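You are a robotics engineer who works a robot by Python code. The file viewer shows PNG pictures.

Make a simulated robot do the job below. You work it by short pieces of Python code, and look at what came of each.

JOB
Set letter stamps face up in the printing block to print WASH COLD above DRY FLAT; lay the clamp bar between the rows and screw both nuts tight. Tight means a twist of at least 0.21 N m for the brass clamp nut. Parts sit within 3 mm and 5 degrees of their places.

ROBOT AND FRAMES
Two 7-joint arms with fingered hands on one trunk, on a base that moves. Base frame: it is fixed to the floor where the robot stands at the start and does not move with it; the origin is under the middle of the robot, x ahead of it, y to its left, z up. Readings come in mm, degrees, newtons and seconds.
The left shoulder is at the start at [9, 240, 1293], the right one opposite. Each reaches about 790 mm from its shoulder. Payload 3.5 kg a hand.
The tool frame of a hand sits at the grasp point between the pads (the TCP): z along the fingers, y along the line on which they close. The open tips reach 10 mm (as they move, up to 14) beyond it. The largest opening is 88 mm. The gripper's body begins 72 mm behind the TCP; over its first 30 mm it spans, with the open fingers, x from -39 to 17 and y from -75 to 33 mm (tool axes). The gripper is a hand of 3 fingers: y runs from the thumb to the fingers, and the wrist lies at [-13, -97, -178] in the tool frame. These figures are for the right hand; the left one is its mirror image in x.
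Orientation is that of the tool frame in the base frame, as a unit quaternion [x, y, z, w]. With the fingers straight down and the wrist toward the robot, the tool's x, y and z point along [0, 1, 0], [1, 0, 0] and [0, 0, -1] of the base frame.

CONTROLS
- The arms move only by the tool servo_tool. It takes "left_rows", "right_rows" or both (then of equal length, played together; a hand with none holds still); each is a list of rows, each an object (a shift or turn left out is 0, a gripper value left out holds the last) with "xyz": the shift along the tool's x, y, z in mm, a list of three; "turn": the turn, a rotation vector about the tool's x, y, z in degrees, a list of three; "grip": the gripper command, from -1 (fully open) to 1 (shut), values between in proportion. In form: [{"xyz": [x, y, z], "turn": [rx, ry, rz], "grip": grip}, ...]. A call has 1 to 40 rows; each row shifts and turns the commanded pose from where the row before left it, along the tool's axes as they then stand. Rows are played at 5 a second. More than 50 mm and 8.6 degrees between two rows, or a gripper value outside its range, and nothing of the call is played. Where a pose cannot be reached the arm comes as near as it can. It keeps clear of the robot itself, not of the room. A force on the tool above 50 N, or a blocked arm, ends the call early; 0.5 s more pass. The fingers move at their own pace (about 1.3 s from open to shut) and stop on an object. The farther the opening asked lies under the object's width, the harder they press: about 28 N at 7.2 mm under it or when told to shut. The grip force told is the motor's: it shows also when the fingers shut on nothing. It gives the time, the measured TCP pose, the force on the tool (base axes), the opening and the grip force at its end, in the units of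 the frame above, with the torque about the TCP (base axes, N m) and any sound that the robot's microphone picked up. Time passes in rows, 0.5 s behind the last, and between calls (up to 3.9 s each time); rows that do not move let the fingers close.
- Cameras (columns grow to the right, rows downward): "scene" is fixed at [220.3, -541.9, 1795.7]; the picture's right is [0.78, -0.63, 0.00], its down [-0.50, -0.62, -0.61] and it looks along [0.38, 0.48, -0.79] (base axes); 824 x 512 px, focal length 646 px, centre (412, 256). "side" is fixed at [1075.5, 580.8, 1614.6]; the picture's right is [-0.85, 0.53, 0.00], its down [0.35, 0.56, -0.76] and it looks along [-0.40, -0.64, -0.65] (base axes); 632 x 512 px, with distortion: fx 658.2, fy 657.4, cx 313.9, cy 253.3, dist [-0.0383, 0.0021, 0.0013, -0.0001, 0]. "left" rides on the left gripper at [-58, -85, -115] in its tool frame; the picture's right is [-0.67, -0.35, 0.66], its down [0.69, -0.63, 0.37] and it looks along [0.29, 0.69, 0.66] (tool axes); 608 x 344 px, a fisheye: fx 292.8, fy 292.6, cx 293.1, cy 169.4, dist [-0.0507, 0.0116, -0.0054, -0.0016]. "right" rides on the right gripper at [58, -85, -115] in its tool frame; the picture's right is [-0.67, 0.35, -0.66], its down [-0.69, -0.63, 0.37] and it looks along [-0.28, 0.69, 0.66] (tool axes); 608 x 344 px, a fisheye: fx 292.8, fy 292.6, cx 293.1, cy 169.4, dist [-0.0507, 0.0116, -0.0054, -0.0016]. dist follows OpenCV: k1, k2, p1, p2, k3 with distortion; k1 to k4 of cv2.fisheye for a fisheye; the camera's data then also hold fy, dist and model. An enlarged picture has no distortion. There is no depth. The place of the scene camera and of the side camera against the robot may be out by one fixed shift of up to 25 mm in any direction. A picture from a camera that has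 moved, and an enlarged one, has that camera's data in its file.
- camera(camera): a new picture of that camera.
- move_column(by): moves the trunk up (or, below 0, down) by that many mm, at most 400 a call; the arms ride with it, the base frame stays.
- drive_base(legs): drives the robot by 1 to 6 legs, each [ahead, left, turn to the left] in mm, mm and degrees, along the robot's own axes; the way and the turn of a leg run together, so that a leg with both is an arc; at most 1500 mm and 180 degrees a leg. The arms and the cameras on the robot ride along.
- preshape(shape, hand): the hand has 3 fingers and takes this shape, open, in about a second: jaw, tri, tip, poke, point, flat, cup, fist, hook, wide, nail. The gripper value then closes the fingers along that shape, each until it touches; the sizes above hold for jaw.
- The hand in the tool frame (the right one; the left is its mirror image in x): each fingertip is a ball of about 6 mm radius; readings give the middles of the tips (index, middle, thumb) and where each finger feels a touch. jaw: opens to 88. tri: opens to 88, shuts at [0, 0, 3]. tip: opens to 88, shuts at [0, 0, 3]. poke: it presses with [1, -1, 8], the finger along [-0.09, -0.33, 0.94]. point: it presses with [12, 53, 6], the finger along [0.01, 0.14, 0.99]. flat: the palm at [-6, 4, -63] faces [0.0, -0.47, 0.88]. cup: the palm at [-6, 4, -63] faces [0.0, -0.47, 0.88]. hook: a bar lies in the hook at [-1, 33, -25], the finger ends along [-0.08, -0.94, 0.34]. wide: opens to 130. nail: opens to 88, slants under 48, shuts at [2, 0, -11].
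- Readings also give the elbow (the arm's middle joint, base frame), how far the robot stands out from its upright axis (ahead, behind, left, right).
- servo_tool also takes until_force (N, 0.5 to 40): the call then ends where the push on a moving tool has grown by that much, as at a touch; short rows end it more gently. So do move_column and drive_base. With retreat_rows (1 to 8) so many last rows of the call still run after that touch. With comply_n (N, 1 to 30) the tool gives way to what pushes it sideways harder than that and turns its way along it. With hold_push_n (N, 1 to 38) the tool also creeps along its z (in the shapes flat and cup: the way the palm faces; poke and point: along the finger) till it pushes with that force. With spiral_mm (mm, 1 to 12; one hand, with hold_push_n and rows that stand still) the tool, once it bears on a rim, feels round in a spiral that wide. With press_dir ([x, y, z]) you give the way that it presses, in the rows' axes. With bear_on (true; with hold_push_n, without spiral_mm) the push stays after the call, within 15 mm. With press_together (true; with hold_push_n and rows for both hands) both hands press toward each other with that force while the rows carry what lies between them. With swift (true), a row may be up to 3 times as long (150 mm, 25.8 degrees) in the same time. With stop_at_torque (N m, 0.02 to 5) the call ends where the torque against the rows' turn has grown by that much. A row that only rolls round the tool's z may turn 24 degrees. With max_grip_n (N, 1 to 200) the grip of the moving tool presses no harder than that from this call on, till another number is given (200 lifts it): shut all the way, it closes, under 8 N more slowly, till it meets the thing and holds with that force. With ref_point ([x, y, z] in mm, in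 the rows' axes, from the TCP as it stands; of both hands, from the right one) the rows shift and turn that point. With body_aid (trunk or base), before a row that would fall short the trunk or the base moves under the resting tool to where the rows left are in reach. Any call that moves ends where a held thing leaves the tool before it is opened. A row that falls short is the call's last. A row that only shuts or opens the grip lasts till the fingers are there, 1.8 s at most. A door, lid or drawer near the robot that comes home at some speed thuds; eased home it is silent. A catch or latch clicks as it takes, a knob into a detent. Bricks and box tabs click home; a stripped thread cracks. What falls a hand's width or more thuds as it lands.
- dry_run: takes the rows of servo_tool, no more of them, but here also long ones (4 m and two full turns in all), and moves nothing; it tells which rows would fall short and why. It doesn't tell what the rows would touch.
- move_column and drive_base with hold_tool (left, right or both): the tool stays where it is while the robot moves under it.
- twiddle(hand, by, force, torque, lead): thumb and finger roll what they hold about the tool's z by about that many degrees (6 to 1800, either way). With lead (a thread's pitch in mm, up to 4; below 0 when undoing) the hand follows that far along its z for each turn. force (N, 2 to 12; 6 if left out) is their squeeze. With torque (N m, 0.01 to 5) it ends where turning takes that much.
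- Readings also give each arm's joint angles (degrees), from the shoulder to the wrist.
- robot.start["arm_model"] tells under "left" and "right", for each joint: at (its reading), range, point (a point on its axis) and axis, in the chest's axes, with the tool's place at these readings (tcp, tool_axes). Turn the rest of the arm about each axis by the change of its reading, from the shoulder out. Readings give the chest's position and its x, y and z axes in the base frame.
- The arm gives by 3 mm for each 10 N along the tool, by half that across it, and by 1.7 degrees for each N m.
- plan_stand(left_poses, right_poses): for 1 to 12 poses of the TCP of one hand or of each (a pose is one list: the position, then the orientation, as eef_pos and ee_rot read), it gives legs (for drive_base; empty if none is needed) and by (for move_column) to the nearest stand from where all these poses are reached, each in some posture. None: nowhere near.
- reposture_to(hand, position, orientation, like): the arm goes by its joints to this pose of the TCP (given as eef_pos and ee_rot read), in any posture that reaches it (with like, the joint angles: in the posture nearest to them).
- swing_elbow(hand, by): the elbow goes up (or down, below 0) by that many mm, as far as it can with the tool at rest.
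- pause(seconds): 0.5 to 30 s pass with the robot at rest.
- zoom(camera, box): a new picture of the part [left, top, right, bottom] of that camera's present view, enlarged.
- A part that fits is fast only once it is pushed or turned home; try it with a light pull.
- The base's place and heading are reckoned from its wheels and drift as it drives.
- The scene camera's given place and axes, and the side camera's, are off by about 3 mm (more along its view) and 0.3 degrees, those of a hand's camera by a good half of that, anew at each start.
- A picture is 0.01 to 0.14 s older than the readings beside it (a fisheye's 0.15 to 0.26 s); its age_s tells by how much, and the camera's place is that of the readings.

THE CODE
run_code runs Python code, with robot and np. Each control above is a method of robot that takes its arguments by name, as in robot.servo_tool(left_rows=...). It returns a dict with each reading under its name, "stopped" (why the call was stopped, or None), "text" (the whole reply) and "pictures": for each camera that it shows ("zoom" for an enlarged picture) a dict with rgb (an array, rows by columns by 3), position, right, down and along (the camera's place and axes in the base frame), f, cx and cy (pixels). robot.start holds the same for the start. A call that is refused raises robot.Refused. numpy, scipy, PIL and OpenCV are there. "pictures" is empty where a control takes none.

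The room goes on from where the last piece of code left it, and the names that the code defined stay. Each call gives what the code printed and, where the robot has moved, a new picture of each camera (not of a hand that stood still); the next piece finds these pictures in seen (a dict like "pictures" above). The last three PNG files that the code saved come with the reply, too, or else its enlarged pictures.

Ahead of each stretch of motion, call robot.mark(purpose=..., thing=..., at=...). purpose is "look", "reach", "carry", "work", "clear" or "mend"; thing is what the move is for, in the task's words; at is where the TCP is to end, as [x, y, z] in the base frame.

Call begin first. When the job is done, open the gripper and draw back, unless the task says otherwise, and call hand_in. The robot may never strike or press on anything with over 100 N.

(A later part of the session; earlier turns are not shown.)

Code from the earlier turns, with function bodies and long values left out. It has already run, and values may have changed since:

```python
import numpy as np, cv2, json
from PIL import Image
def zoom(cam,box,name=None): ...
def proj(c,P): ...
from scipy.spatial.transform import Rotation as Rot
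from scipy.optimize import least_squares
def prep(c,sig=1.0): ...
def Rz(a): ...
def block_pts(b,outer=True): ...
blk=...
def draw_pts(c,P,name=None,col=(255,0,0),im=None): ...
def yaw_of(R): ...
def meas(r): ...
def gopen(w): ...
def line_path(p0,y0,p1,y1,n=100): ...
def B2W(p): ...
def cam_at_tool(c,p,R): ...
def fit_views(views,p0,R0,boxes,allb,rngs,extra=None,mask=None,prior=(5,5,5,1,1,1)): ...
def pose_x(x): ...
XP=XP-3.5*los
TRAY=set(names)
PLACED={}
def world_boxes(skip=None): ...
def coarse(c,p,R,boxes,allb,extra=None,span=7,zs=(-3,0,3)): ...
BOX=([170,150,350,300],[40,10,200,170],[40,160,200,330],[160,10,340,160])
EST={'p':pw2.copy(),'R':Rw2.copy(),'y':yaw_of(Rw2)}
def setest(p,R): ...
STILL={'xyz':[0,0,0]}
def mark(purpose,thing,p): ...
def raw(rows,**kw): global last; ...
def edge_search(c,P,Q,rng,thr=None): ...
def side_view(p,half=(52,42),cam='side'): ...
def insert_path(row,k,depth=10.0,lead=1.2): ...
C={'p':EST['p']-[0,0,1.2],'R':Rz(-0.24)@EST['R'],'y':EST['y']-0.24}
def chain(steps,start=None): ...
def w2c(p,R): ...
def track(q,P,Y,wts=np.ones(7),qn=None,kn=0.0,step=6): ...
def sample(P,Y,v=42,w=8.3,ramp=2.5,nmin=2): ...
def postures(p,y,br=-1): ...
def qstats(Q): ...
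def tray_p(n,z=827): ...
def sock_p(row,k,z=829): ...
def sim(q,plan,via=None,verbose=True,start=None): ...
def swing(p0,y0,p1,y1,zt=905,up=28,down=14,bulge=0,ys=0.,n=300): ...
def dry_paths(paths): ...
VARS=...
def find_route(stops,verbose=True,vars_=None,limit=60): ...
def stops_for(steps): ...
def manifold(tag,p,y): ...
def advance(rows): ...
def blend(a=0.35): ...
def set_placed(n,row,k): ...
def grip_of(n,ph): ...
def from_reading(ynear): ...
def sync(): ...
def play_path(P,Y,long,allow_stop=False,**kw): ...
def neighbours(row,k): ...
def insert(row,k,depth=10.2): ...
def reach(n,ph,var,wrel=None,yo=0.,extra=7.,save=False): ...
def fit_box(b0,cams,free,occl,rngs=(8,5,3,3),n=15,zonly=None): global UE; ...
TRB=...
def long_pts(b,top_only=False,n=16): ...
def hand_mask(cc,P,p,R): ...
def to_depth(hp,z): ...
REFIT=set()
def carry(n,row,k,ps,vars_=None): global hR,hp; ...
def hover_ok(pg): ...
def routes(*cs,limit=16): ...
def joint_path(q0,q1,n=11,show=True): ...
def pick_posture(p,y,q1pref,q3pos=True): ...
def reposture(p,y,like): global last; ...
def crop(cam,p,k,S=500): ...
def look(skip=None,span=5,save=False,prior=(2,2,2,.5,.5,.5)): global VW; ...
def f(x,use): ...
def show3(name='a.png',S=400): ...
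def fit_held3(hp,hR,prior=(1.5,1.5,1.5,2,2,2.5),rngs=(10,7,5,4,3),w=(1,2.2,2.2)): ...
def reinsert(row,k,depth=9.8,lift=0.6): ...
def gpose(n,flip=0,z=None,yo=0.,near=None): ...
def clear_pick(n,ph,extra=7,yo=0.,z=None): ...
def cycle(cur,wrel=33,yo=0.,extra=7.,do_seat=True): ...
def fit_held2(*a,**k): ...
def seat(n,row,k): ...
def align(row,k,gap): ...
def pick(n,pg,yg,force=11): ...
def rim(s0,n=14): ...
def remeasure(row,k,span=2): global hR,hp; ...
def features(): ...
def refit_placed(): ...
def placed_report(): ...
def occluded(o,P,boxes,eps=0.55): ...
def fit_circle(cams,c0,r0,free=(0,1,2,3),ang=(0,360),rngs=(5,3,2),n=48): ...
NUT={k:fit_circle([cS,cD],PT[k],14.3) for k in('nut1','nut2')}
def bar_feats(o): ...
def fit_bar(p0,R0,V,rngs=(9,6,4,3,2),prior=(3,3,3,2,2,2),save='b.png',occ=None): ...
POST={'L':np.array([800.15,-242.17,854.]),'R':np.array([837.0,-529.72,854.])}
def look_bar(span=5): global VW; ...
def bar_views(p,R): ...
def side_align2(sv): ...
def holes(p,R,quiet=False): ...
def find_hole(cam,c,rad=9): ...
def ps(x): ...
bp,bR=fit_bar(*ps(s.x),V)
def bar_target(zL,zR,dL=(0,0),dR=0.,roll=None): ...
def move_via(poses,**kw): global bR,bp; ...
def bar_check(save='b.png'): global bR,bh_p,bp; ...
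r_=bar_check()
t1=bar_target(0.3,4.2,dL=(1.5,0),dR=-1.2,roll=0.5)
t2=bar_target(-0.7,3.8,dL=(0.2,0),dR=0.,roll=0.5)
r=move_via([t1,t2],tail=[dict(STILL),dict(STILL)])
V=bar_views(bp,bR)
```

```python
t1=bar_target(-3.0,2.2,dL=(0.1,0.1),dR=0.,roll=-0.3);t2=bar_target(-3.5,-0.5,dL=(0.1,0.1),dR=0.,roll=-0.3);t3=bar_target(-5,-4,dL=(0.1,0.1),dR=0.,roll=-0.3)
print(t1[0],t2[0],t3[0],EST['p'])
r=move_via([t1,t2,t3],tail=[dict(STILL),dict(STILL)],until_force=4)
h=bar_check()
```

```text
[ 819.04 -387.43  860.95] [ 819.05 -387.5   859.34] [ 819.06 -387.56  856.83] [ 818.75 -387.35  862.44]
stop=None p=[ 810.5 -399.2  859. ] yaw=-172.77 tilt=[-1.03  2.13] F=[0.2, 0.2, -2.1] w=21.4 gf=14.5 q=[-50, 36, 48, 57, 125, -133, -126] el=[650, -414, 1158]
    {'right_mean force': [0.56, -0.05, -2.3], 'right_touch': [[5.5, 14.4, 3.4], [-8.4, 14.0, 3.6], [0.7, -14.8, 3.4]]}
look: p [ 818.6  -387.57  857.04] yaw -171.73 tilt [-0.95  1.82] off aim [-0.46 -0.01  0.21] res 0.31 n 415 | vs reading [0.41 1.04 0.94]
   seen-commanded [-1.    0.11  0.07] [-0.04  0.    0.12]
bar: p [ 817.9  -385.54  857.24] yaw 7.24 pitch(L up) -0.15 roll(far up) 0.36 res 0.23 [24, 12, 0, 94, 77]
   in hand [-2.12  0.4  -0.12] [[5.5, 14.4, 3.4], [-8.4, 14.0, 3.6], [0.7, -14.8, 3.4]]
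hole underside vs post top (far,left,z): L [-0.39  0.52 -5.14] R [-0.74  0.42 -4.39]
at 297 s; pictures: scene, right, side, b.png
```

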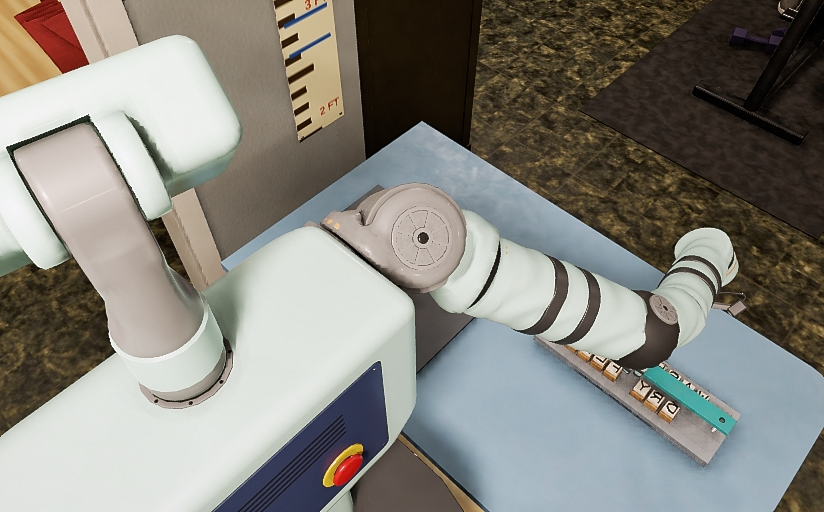

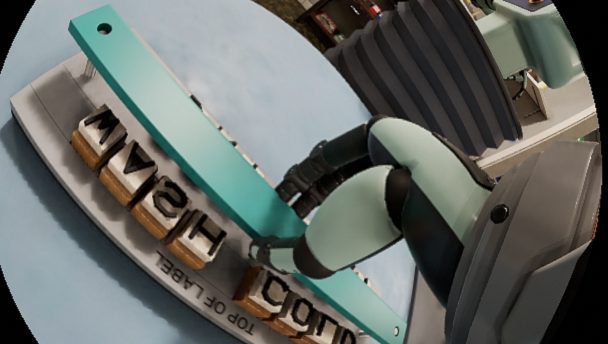

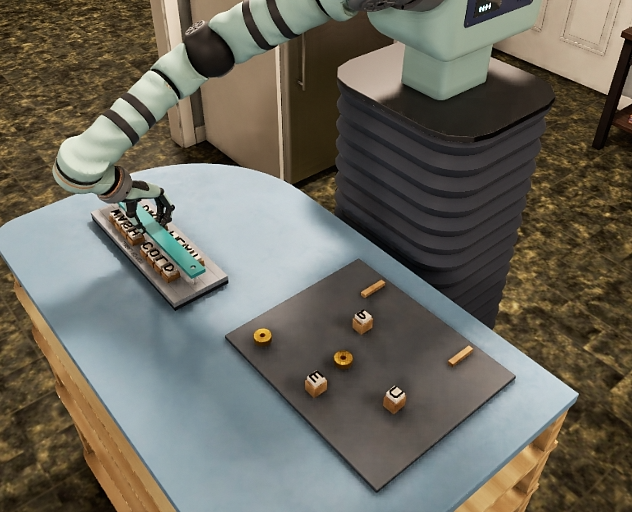

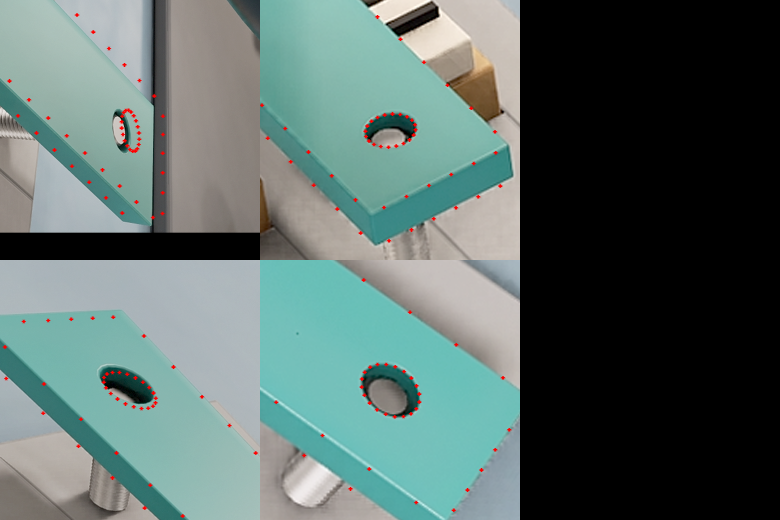

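```python
zs=[-8,-11.5,-15,-18,-20.5,-22,-23.5,-24.8]
T=[bar_target(z,z,dL=(0.,0.1),dR=0.,roll=0.3) for z in zs]
print(T[0][0],T[-1][0])
r=move_via(T,tail=[dict(STILL),dict(STILL)],until_force=4)
h=bar_check()
```

```text
[ 819.23 -387.93  853.79] [ 819.23 -387.93  836.99]
stop=None p=[ 812.5 -400.1  841.6] yaw=-172.85 tilt=[-1.02  2.13] F=[0.1, -0.5, -2.2] w=21.5 gf=14.4 q=[-46, 36, 48, 51, 120, -131, -130] el=[650, -402, 1142]
    {'right_mean force': [-0.17, -0.32, -1.13], 'right_touch': [[5.4, 13.6, 3.7], [-9.2, 13.9, 3.0], [0.7, -15.2, 3.3]]}
look: p [ 819.2  -387.89  838.27] yaw -171.67 tilt [-1.32  2.07] off aim [-0.03  0.04  1.28] res 0.41 n 348 | vs reading [-1.    1.58 -0.43]
   seen-commanded [-0.77  0.11  1.33] [0.09 0.28 0.07]
bar: p [ 819.09 -386.06  838.24] yaw 7.35 pitch(L up) -0.02 roll(far up) 0.36 res 0.21 [37, 22, 7, 76, 64]
   in hand [-1.83 -0.16  0.1 ] [[5.4, 13.6, 3.7], [-9.2, 13.9, 3.0], [0.7, -15.2, 3.3]]
hole underside vs post top (far,left,z): L [  0.43  -0.13 -23.82] R [  0.66  -0.23 -23.7 ]
at 299 s; pictures: scene, right, side, b.png
```

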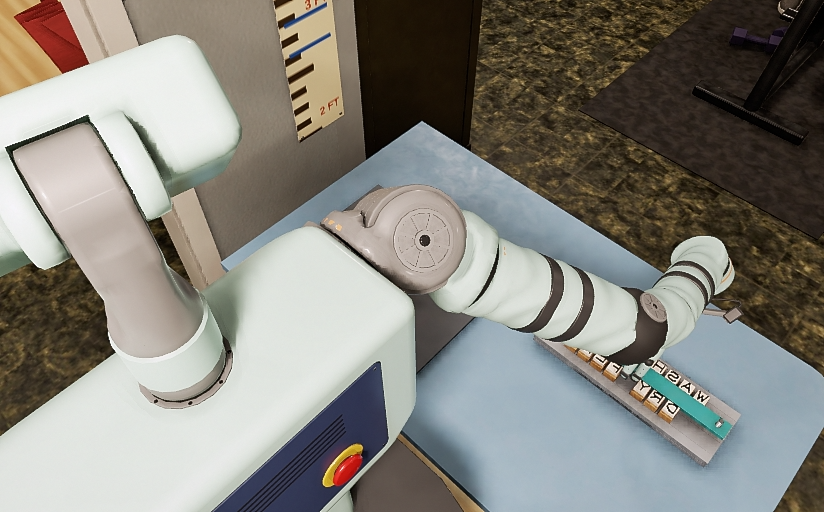

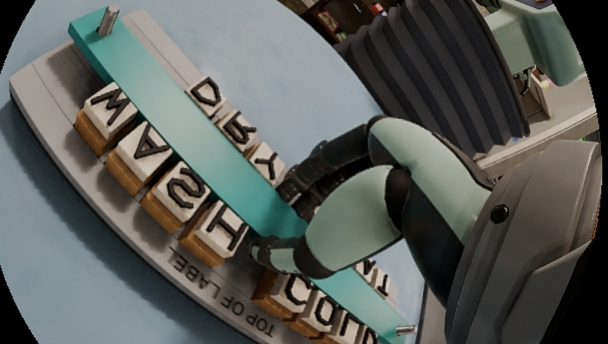

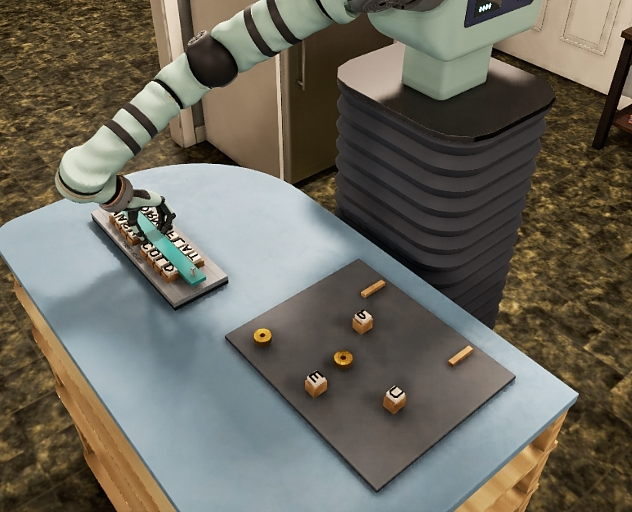

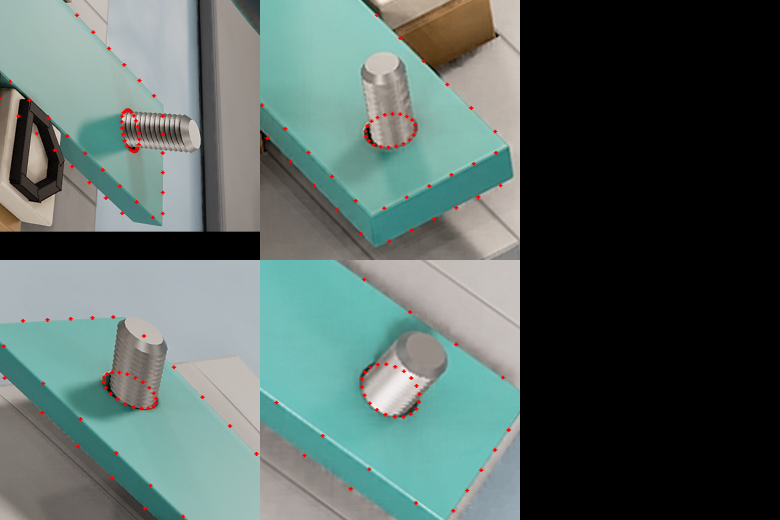

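```python
print(NUT)
ims=[]
for k,v in NUT.items():
    c=np.array([v[0],v[1],815.]);V=side_view(c,half=(30,24));ims.append(crop(V,c,1.3,450)['rgb'])
Image.fromarray(np.hstack(ims)).save('n.png')
```

```text
{'nut1': array([675.12,  36.82, 820.18,  14.54]), 'nut2': array([759.49, -70.33, 820.32,  14.58])}
at 299 s; pictures: n.png
```

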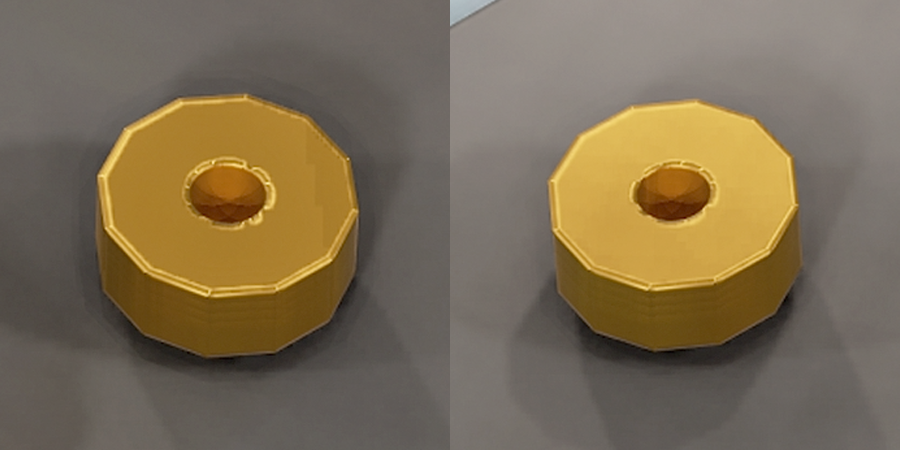

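```python
def nut_feats(o,r=14.9,h=12.,rh=4.6,hole=True):
    """edges of a 12-gon (origin at the top's middle, flats' normals at multiples of 30 deg); o = camera in the nut frame"""
    P=[];T=[];a=np.radians(np.arange(12)*30+15);Vx=r*np.c_[np.cos(a),np.sin(a),0*a];vis=[]
    for i in range(12):
        A,B=Vx[i-1],Vx[i];m=(A+B)/2;vis.append((o-m)[:2]@m[:2]>0)
    for i in range(12):
        A,B=Vx[i-1],Vx[i];t=(B-A)/np.linalg.norm(B-A)
        for s in(.25,.5,.75):
            q=A+(B-A)*s
            if vis[i]: P.append(q-[0,0,h]);T.append(t)
            else: P.append(q);T.append(t)
        if vis[i]!=vis[(i+1)%12]:
            for s in(.2,.4,.6,.8): P.append(B-[0,0,h*s]);T.append([0,0,1.])
    return np.array(P),np.array(T)
def fit_nut(V,x0,free,rngs=(6,4,3,2),mask=None,sig=None):
    """x = x,y,ztop,yaw,tiltx,tilty,r,h ; silhouette fit"""
    x=np.array(x0,float);free=list(free);x00=x.copy();sig=np.array([5,5,5,20,6,6,2,3.] if sig is None else sig)
    Rn=lambda x:Rot.from_rotvec(np.radians([x[4],x[5],0])).as_matrix()@Rz(x[3])
    for rng in rngs:
        D=[]
        for c in V:
            o=Rn(x).T@(np.array(c['position'])-x[:3]);P,T=nut_feats(o,x[6],x[7]);Pw=x[:3]+P@Rn(x).T
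            m=np.ones(len(P),bool) if mask is None else ~mask(c,Pw)
            if m.sum()<3: continue
            tg,n,ok=edge_search(c,Pw[m],Pw[m]+.2*T[m]@Rn(x).T,max(2,int(rng/c.get('w',1.))));D.append((c,(P[m]/[x[6],x[6],x[7]])[ok],tg[ok],n[ok]))
        def f(v):
            y=x.copy();y[free]=v;r=np.concatenate([((proj(c,y[:3]+(P*[y[6],y[6],y[7]])@Rn(y).T)-tg)*n).sum(1)*c.get('w',1.) for c,P,tg,n in D]);k=max(.7,rng/4)
            return np.r_[np.sign(r)*k*np.sqrt(np.log1p((r/k)**2)),(y-x00)[free]/sig[free]*.5]
        s=least_squares(f,x[free]);x[free]=s.x
    return x,np.mean(np.abs(s.fun)),[len(d[1]) for d in D]
def nut_draw(c,x,k=1.3,size=400):
    R=Rot.from_rotvec(np.radians([x[4],x[5],0])).as_matrix()@Rz(x[3]);cc=crop(c,x[:3]-[0,0,5],k,size);P,T=nut_feats(R.T@(np.array(c['position'])-x[:3]),x[6],x[7]);a=np.radians(np.arange(0,360,30))
    return draw_pts(cc,x[:3]+np.vstack([P,4.3*np.c_[np.cos(a),np.sin(a),0*a]])@R.T)
NX={};ims=[]
for k,v in NUT.items():
    V=side_view(np.r_[v[:2],815.],half=(52,42));res=[]
    for y in range(0,30,5):
        res.append(fit_nut([V],[v[0],v[1],820.25,y,0,0,14.9,12.5],(0,1,3,6,7)))
    res.sort(key=lambda t:t[1]);print(k,res[0],res[1][0][3]);NX[k]=res[0][0];ims.append(nut_draw(V,NX[k],2.2,500))
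Image.fromarray(np.hstack(ims)).save('n.png')
```

```text
nut1 (array([675.17,  37.01, 820.25,   3.32,   0.  ,   0.  ,  15.  ,  10.51]), np.float64(0.22711293652588296), [43]) 2.9790131338307133
nut2 (array([759.4 , -70.69, 820.25,  36.79,   0.  ,   0.  ,  14.68,  11.39]), np.float64(0.18906370209131373), [44]) 6.409801354398771
at 299 s; pictures: n.png
```

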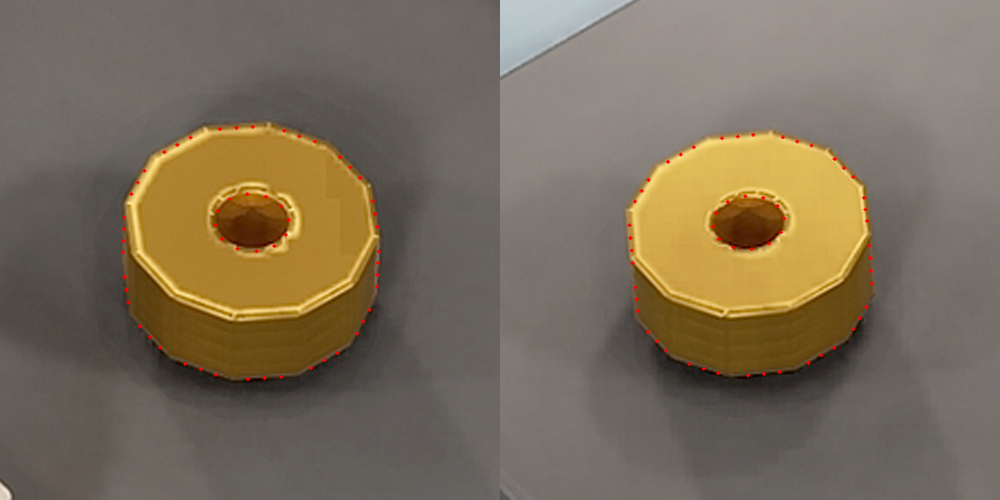

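```python
print(VARS)
N1,N2=NX['nut1'][:2],NX['nut2'][:2]
for y2 in(186.6,156.6,126.6):
    for yL in (187,157,127):
        print(y2,yL,end=' ');find_route([(np.r_[N2,818.],y2),(np.r_[POST['L'][:2],848.],yL)],limit=14)
```

```text
[{'bulge': None}, {'bulge': 0}, {'bulge': 0, 'ys': -1}, {'bulge': 0, 'ys': 1}, {'bulge': 45}, {'bulge': -45}, {'bulge': 45, 'ys': -1}, {'bulge': 45, 'ys': 1}, {'bulge': 90}, {'bulge': -45, 'ys': -1}, {'bulge': -45, 'ys': 1}]
186.6 187 route [{'bulge': None}, {'bulge': None}] 2 
186.6 157 route [{'bulge': None}, {'bulge': None}] 2 
186.6 127 route [{'bulge': None}, {'bulge': None}] 2 
156.6 187 route [{'bulge': None}, {'bulge': None}] 2 
156.6 157 route [{'bulge': None}, {'bulge': None}] 2 
156.6 127 route [{'bulge': None}, {'bulge': None}] 2 
126.6 187 route [{'bulge': None}, {'bulge': None}] 2 
126.6 157 route [{'bulge': None}, {'bulge': None}] 2 
126.6 127 route [{'bulge': None}, {'bulge': None}] 2
at 299 s; pictures: scene, side
```

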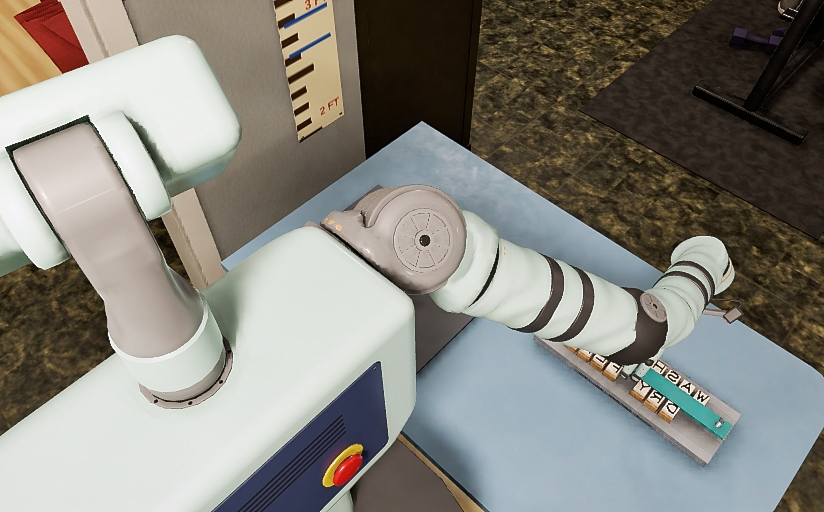

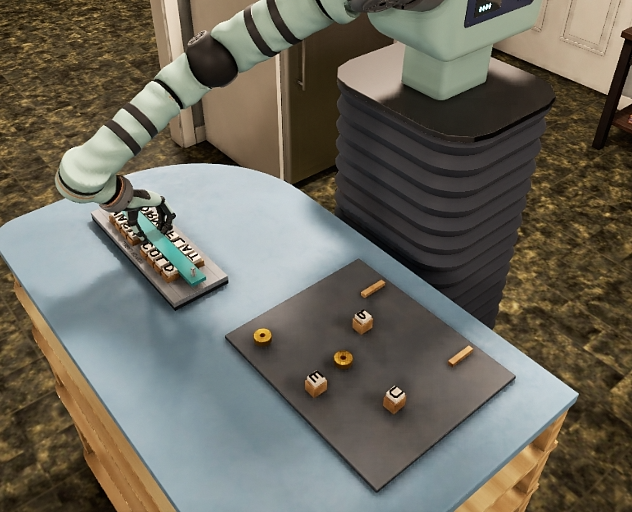

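```python
for y2,yL,y1,yR in((186.6,187,123.2,7),(186.6,187,93.2,7),(186.6,187,63.2,7),(156.6,157,63.2,7),(156.6,127,63.2,7)):
    print(y2,yL,y1,yR,end=' ');find_route([(np.r_[N2,818.],y2),(np.r_[POST['L'][:2],848.],yL),(np.r_[N1,818.],y1),(np.r_[POST['R'][:2],848.],yR)],limit=30)
print(robot.start['arm_model']['right'])
```

```text
186.6 187 123.2 7 route [{'bulge': None}, {'bulge': None}, {'bulge': None}, {'bulge': None}] 4 
186.6 187 93.2 7 route [{'bulge': None}, {'bulge': None}, {'bulge': None}, {'bulge': None}] 4 
186.6 187 63.2 7 route [{'bulge': None}, {'bulge': None}, {'bulge': None}, {'bulge': 0}] 5 
156.6 157 63.2 7 route [{'bulge': None}, {'bulge': None}, {'bulge': None}, {'bulge': 0}] 5 
156.6 127 63.2 7 route [{'bulge': None}, {'bulge': None}, {'bulge': None}, {'bulge': 0}] 5 
{'at': [18.96, -8.64, 8.61, 139.56, 63.87, -162.17, 62.26], 'range': [[-66.0, 170.0], [-23.0, 147.0], [-147.0, 147.0], [2.0, 144.0], [-164.0, 164.0], [-164.0, 164.0], [-172.0, 172.0]], 'point': [[39.1, -174.7, 0.9], [45.5, -241.8, 1.9], [72.0, -226.8, -83.2], [161.4, -193.3, -273.3], [224.2, -206.0, -201.9], [301.4, -237.2, -26.3], [335.5, -237.1, -69.4]], 'axis': [[-0.0002, -0.9557, 0.2943], [-0.9455, -0.0957, -0.3112], [0.2932, 0.166, -0.9416], [-0.0014, -0.9847, -0.174], [0.3971, -0.1602, 0.9037], [0.9116, -0.403, 0.0815], [0.6195, 0.0014, -0.785]], 'slides': [False, False, False, False, False, False, False], 'tcp': [402.3, -224.2, -201.9], 'tool_axes': [[-0.0002, 1.0, 0.0016], [0.9998, 0.0001, 0.0223], [0.0223, 0.0016, -0.9998]]}
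at 299 s; pictures: scene, side
```

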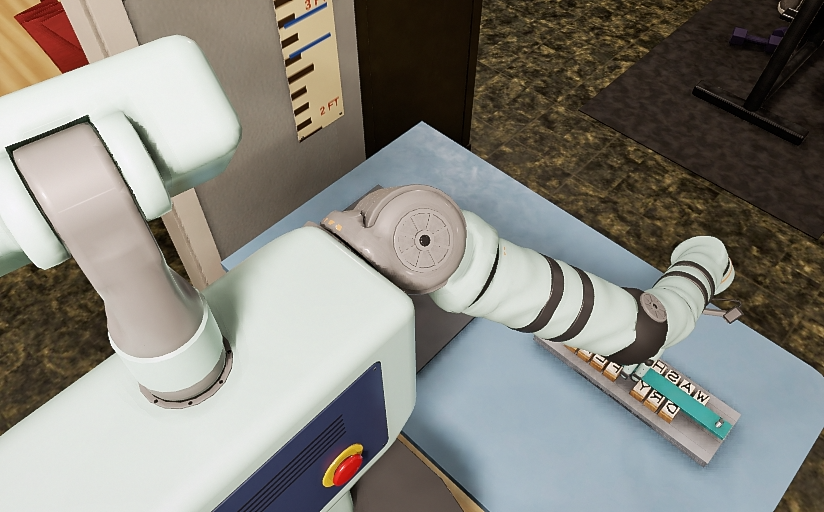

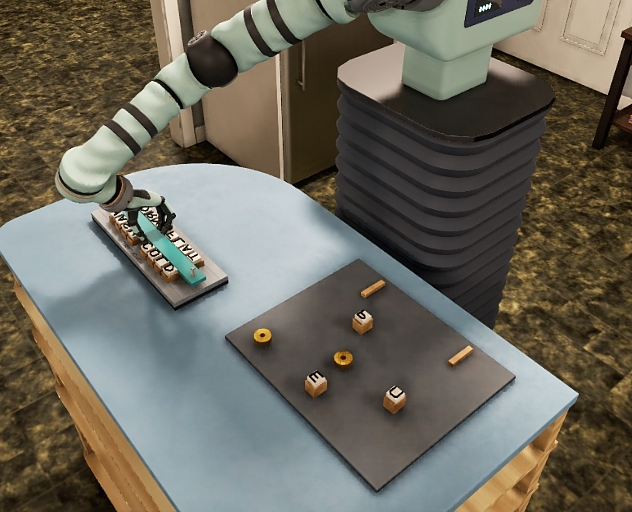

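```python
BARB=(bp[0],bp[1],7.33,14.4,161.8,830.6,838.24)
mark('clear','clamp bar',C['p']+[0,0,30])
rows=[{'xyz':[0,0,0],'turn':[0,0,0],'grip':gopen(37)}]
r=raw(rows);print(r['right_fingertips'],r.get('right_touch'))
assert not r['stopped']
mark('reach','brass clamp nut',np.r_[N2,818.])
P,Y=swing(C['p'],C['y'],np.r_[N2,846.],186.6,zt=900,up=26,down=10,bulge=None)
r=play_path(P,Y,True,g=-1,gat=5,settle=0)
r=robot.preshape(shape='tip',hand='right');last=r;print(r['text'][r['text'].find('right_eef'):])
```

```text
stop=None p=[ 809.9 -399.5  841. ] yaw=-172.85 tilt=[-1.02  2.13] F=[-0.5, 0.0, 0.2] w=34.6 gf=0.0 q=[-46, 36, 48, 52, 120, -131, -130] el=[650, -402, 1142]
    {'right_mean force': [-0.21, 0.0, 0.38]}
[[5.5, 23.3, 3.6], [-8.9, 25.0, 4.4], [0.6, -25.8, 3.6]] None
12 rows stop=None p=[757.8 -82.9 850. ] yaw=-174.41 tilt=[0.08 0.08] F=[-0.9, -0.7, 0.1] w=82.1 gf=0.0 q=[-25, 50, 23, 74, 128, -119, -88] el=[696, -282, 1120] | reading-aim [ 0.72 -2.56  1.1 ]
right_eef_pos: [757.7, -82.8, 849.8]
right_ee_rot: [0.741, -0.672, -0.001, -0.002]
right_wrist_force: [0.8, -0.5, 0.1]
right_torque: [0.02, 0.0, 0.01]
right_width: 79.7
right_gripper_force: 0.0
right_shape: tip
right_fingertips: [[0.5, 47.6, 2.9], [-7.4, -2.6, -38.5], [-0.1, -50.2, 1.3]]
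right_joint angles: [-25.4, 49.6, 22.8, 73.4, 128.3, -118.8, -87.7]
right_elbow: [696.3, -282.2, 1120.5]
trunk travel left (down, up): [-367.0, 88.0]
robot x, y, heading: [220.5, -260.8, 96.4]
stands out: [383.0, 252.0, 592.0, 700.0]
chest position: [223.2, -284.0, 1292.1]
chest axes: [[-0.116, 0.993, -0.0215], [-0.9932, -0.1161, 0.0002], [-0.0023, 0.0213, 0.9998]]
at 305 s; pictures: scene, right, side
```

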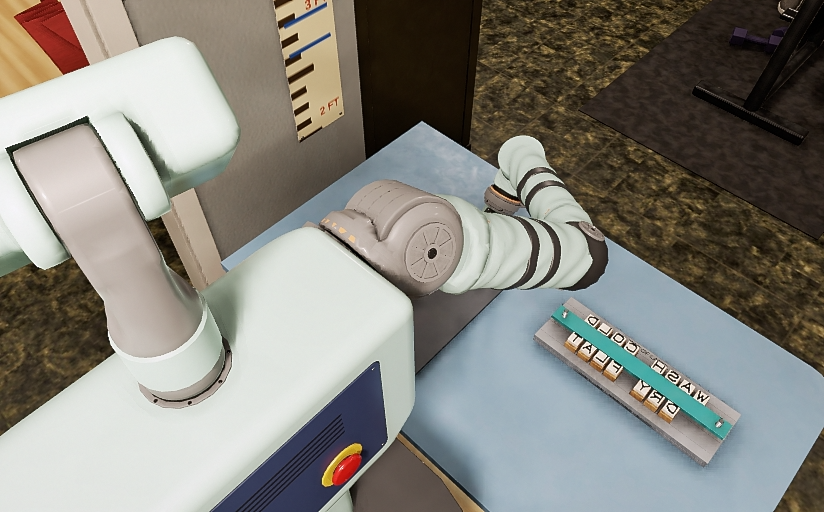

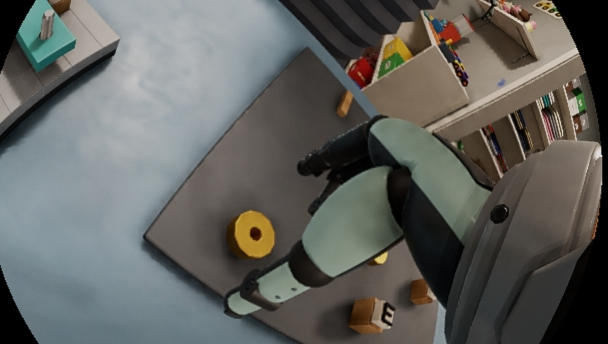

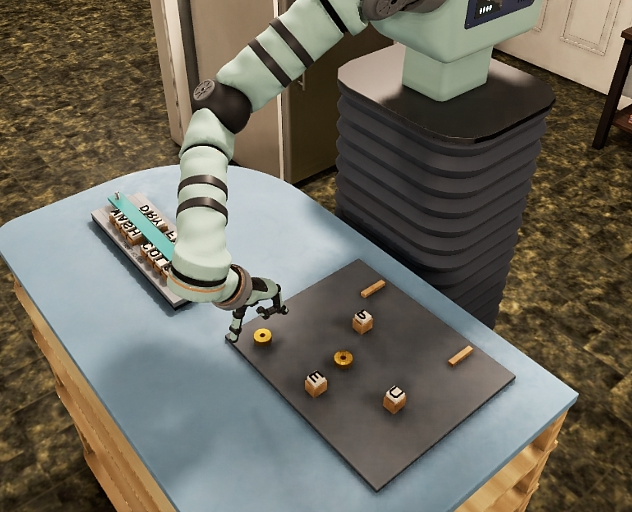

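```python
print(BOX,TRB)
z=prep(zoom('right',[170,130,370,330]));Image.fromarray(z['rgb']).save('a.png')
```

```text
([170, 150, 350, 300], [40, 10, 200, 170], [40, 160, 200, 330], [160, 10, 340, 160]) [633.43  40.58   7.94 148.92 179.48 800.   806.  ]
at 305 s; pictures: a.png
```

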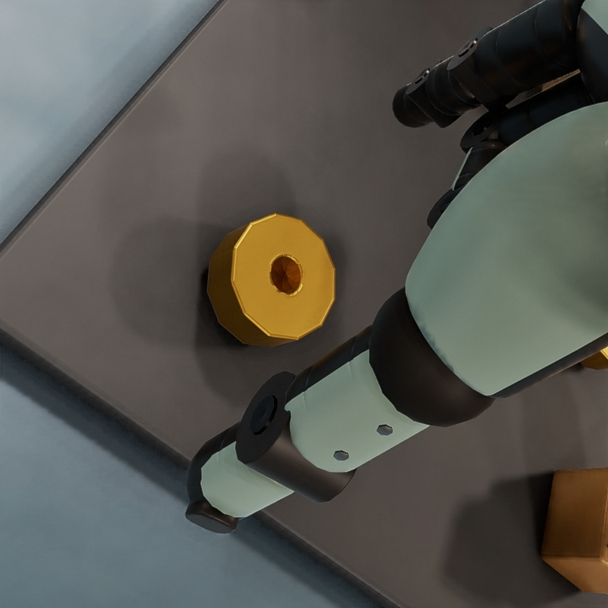

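```python
NUTS_ON_TRAY={'nut1','nut2'}
def Rnut(x): return Rot.from_rotvec(np.radians([x[4],x[5],0])).as_matrix()@Rz(x[3])
def tip_spheres():
    ft=np.array(last['right_fingertips']);i,m,t=ft;S=[]
    def chain(ch,n=7):
        ch=np.array(ch,float)
        for a,b in zip(ch[:-1],ch[1:]): S.extend(a+(b-a)*s for s in np.linspace(0,1,n))
    chain([[*i,6.2],[i[0]+1,i[1]+8.6,i[2]-10.5,6.8],[i[0]+2,i[1]+17.5,-30,8],[5,30,-70,9]])
    chain([[*m,6.5],[-8,20,-25,8],[-9,40,-40,8],[-9,30,-70,9]])
    chain([[*t,6.8],[0,t[1]-7.5,-17,7.8],[0,t[1]-13,-40,9]])
    S+=[[0,-33,-50,13],[-3,-30,-65,18],[-5,-10,-85,25],[-5,15,-80,22],[-5,-25,-100,32],[-8,-45,-115,42]]
    return np.array(S,float)
def tip_mask(cc,P,p,R,pad=1.0,extra=None):
    S=tip_spheres()
    if extra is not None: S=np.vstack([S,extra])
    Cc=p+S[:,:3]@R.T;o=np.array(cc['position']);d=P-o;L=np.linalg.norm(d,axis=1);d=d/L[:,None]
    t=d@(Cc-o).T;dist2=((Cc-o)**2).sum(1)[None]-t*t
    return ((dist2<(S[:,3]+pad)**2)&(t<L[:,None])&(t>0)).any(1)
def look2(span=5,save='a.png',prior=(2,2,2,.5,.5,.5),held=False,usenut=True):
    global VW
    raw_=prep(robot.camera(camera='right')['pictures']['right'],0.6);VW=[prep(zoom('right',b)) for b in BOX+([340,20,460,130],[230,250,420,344],[10,0,130,110])]
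    every=world_boxes();nt=2*len(TRAY);o=EST['p']+EST['R']@XP
    ab=every+[(*b[:3],8.5,8,b[6],b[6]+2.5) for b in every[1::2]]+[BARB]+[(*POST[k][:2],0,4.5,4.5,818,855) for k in POST]
    F=[block_pts(blk),long_pts(BARB,n=30)];boxes=[]
    if EST['p'][1]>-300: F.append(long_pts(TRB,n=28));boxes=every[:nt]
    if EST['p'][1]<-150: boxes=boxes+[b for i,n in enumerate(PLACED) if n in REFIT for b in every[nt+2*i:nt+2*i+2]]
    for k in (NUTS_ON_TRAY if usenut else []):
        x=NX[k];P,T=nut_feats(Rnut(x).T@(o-x[:3]),x[6],x[7]);F.append((x[:3]+P@Rnut(x).T,T@Rnut(x).T))
    ex=np.vstack([f[0] for f in F]),np.vstack([f[1] for f in F])
    mk=lambda cc,P,p,R:tip_mask(cc,P,p,R,extra=[[0,0,3,18]] if held else None)
    p=coarse(raw_,EST['p'],EST['R'],boxes,ab,ex,span=span,zs=np.arange(-4,4.1,2) if span>2 else(-1.5,0,1.5)) if span else EST['p']
    p,R,e,n=fit_views(VW,p,EST['R'],boxes,ab,[5,3,2,2],extra=ex,mask=mk,prior=prior)
    print('look: p',p,'yaw %.2f'%yaw_of(R),'tilt',np.degrees(R[:2,2]),'off aim',p-EST['p'],'res %.2f n %d'%(e,n),'| vs reading',p-B2W(meas(last)[0]))
    setest(p,R)
    if save:
        cc=cam_at_tool(prep(zoom('right',[20,0,360,340])),p,R);P=ex[0];m=~occluded(np.array(cc['position']),P,ab)&((P-cc['position'])@cc['along']>20)&~mk(cc,P,p,R);draw_pts(cc,P[m],save)
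    return p,R
p,R=look2()
def nut_views(c,half=55,fixedcams=('side',)):
    raw_=robot.camera(camera='right')['pictures']['right'];u,v=proj(cam_at_tool(raw_,EST['p'],EST['R']),c)
    l,t=int(np.clip(u-half,0,608-2*half)),int(np.clip(v-half,0,344-2*half))
    H=cam_at_tool(prep(zoom('right',[l,t,l+2*half,t+2*half])),EST['p'],EST['R']);H['w']=.45;H['hand']=True
    return [H]+[side_view(c,cam=k,half=(52,42) if k=='side' else (60,42)) for k in fixedcams]
nmask=lambda c,P:tip_mask(c,P,EST['p'],EST['R'],pad=.8)
V=nut_views(NX['nut2'][:3]-[0,0,5])
x,e,n=fit_nut(V,NX['nut2'],(0,1,2,3,6,7),mask=nmask);print(x,e,n)
Image.fromarray(np.hstack([nut_draw(c,x,k,450) for c,k in zip(V,(.9,2))])).save('n.png')
```

```text
look: p [760.1  -72.2  845.77] yaw -173.28 tilt [-0.22 -0.13] off aim [ 0.7  -1.51 -0.23] res 0.43 n 230 | vs reading [ 0.08  0.95 -1.13]
[759.48 -70.53 820.25  36.28   0.     0.    14.83  10.98] 0.2620900528677213 [43, 44]
at 305 s; pictures: a.png, n.png
```

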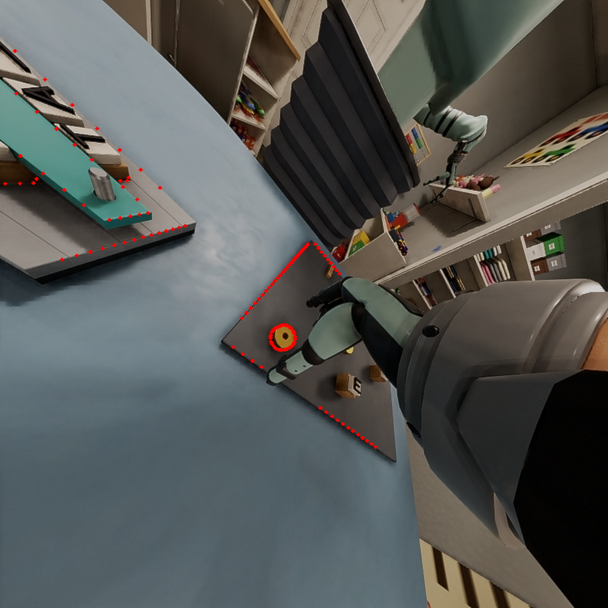

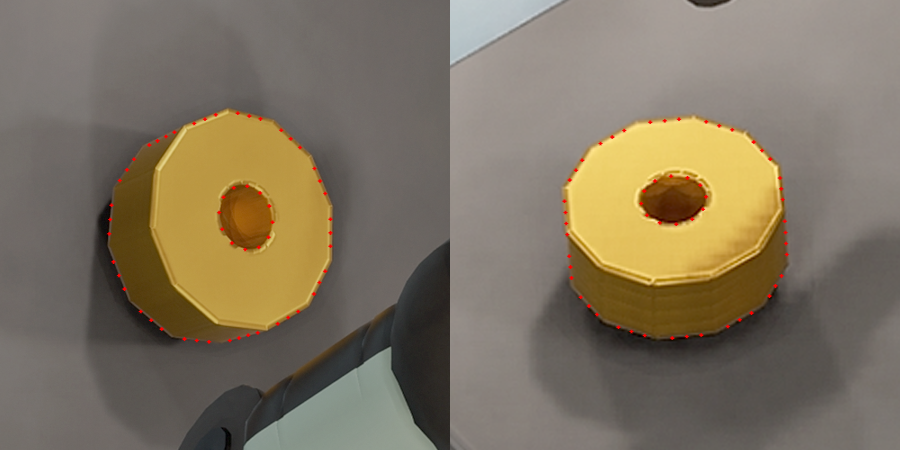

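```python
NX['nut2']=x.copy();blend(.3)
tgt=np.r_[x[:2],818.2]
P1,Y1=line_path(EST['p'],EST['y'],tgt+[0,0,12],186.3,50);P2,Y2=line_path(tgt+[0,0,12],186.3,tgt,186.3,50)
r=play_path(np.vstack([P1,P2]),np.r_[Y1,Y2],False,g=gopen(42),gat=0,settle=2,until_force=4)
print(r['right_fingertips'])
p,R=look2(2);print('nut in hand',R.T@(NX['nut2'][:3]-p))
Image.fromarray(np.hstack([nut_draw(c,x,k,450) for c,k in zip(nut_views(x[:3]),(1.2,3))])).save('n.png')
```

```text
seen-commanded [ 0.7  -1.51 -0.23] [-0.13  0.22  0.12]
5 rows stop=None p=[756.7 -79.6 820.5] yaw=-174.89 tilt=[-0.09  0.24] F=[-0.1, 0.2, 0.0] w=40.5 gf=0.0 q=[-22, 47, 22, 68, 124, -117, -92] el=[688, -270, 1108] | reading-aim [-0.51  0.56 -0.6 ]
[[0.4, 26.3, 3.7], [-7.0, -3.5, -39.7], [0.6, -27.8, 2.3]]
look: p [758.5  -69.91 816.84] yaw -173.41 tilt [-0.29 -0.63] off aim [-0.98  0.62 -1.36] res 0.44 n 160 | vs reading [-0.47  0.06 -0.76]
nut in hand [ 0.76 -0.88 -3.4 ]
at 307 s; pictures: scene, right, side, a.png, n.png
```

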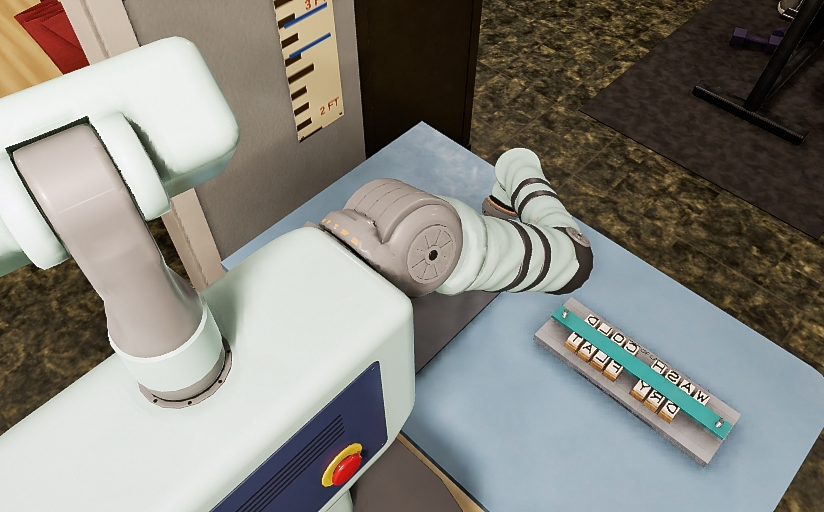

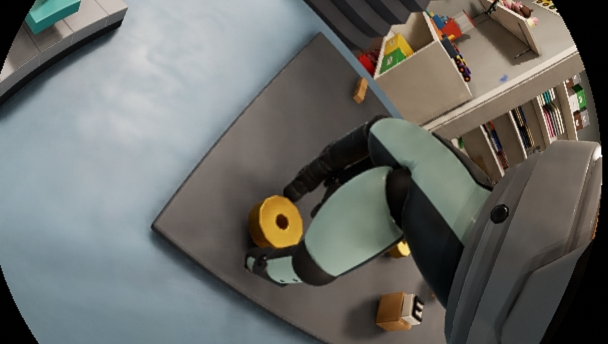

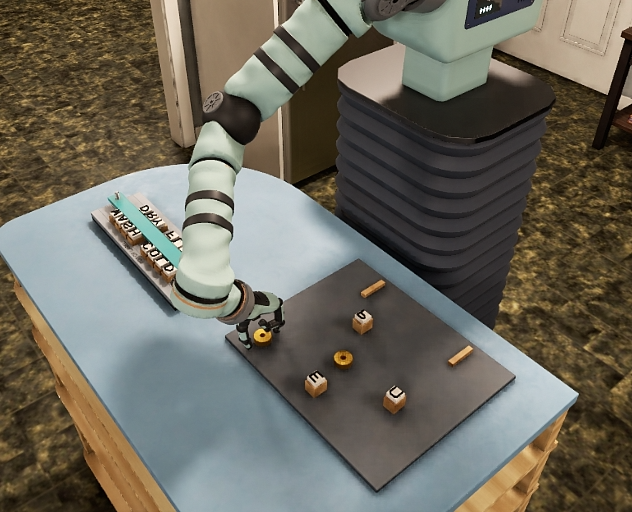

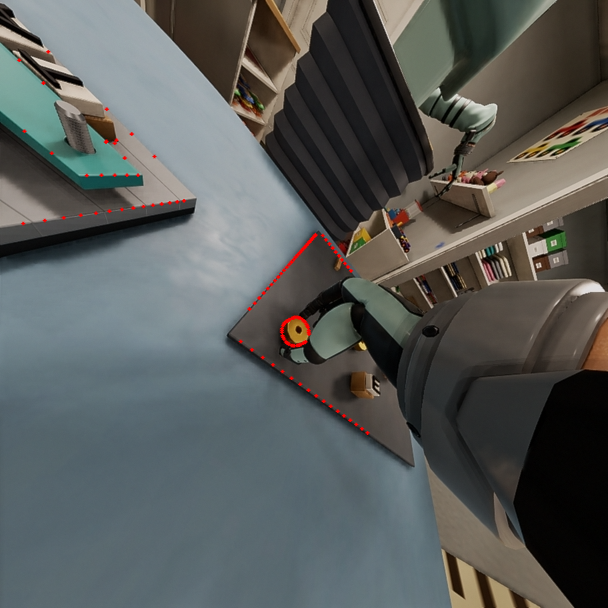

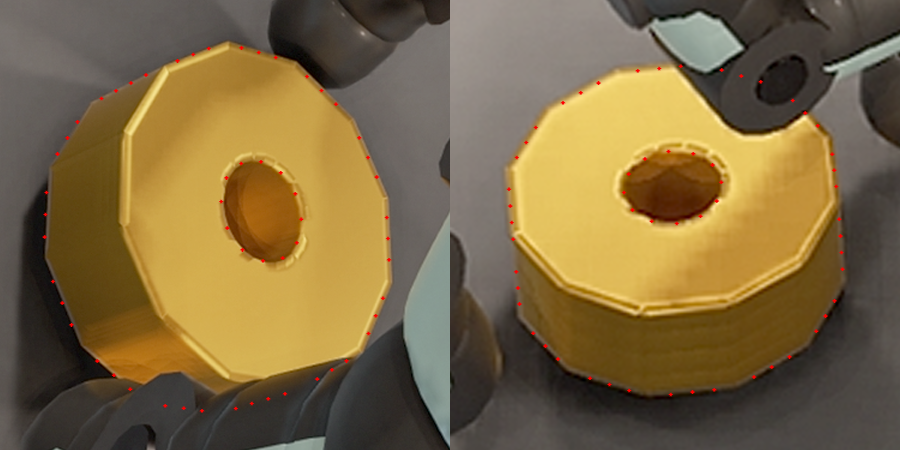

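```python
blend(.3)
rows=[{'xyz':[0.1,0,-1.2],'turn':[0,0,0],'grip':gopen(35)},{'xyz':[0,0,0],'turn':[0,0,0],'grip':1},dict(STILL),dict(STILL)]
r=raw(rows,max_grip_n=8);advance(rows);EST['p']=EST['p']+EST['R']@[0.1,0,-1.2]
print(r['right_fingertips'])
p,R=look2(2,usenut=True,save=None)
V=nut_views(x[:3]);x2,e,n=fit_nut(V,x,(0,1,2,3,4,5),mask=nmask);print(x2,e,n,'in hand',R.T@(x2[:3]-p))
Image.fromarray(np.hstack([nut_draw(c,x2,k,450) for c,k in zip(V,(1.0,2))])).save('n.png')
```

```text
seen-commanded [-0.57 -0.49 -1.52] [-0.72  0.44  0.38]
stop=None p=[756.2 -80.5 822.4] yaw=-174.89 tilt=[-0.09  0.24] F=[-0.2, -0.6, -1.3] w=27.0 gf=7.9 q=[-22, 47, 22, 68, 124, -117, -92] el=[689, -270, 1107]
    {'right_mean force': [-0.26, -0.1, 0.07], 'right_touch': [[-0.2, 15.1, 3.6], None, [-1.1, -15.5, 1.6]]}
[[0.3, 17.8, 2.7], [-6.9, -2.5, -45.2], [0.3, -20.1, 2.1]]
look: p [759.23 -70.51 818.15] yaw -173.56 tilt [ 0.4  -0.41] off aim [ 0.71 -0.51  0.1 ] res 0.51 n 136 | vs reading [ 0.75  0.37 -1.35]
[759.07 -70.31 819.89  36.31   0.29   0.29  14.83  10.98] 0.30204530982448147 [29, 35] in hand [-0.2   0.12 -1.75]
at 309 s; pictures: scene, right, side, n.png
```

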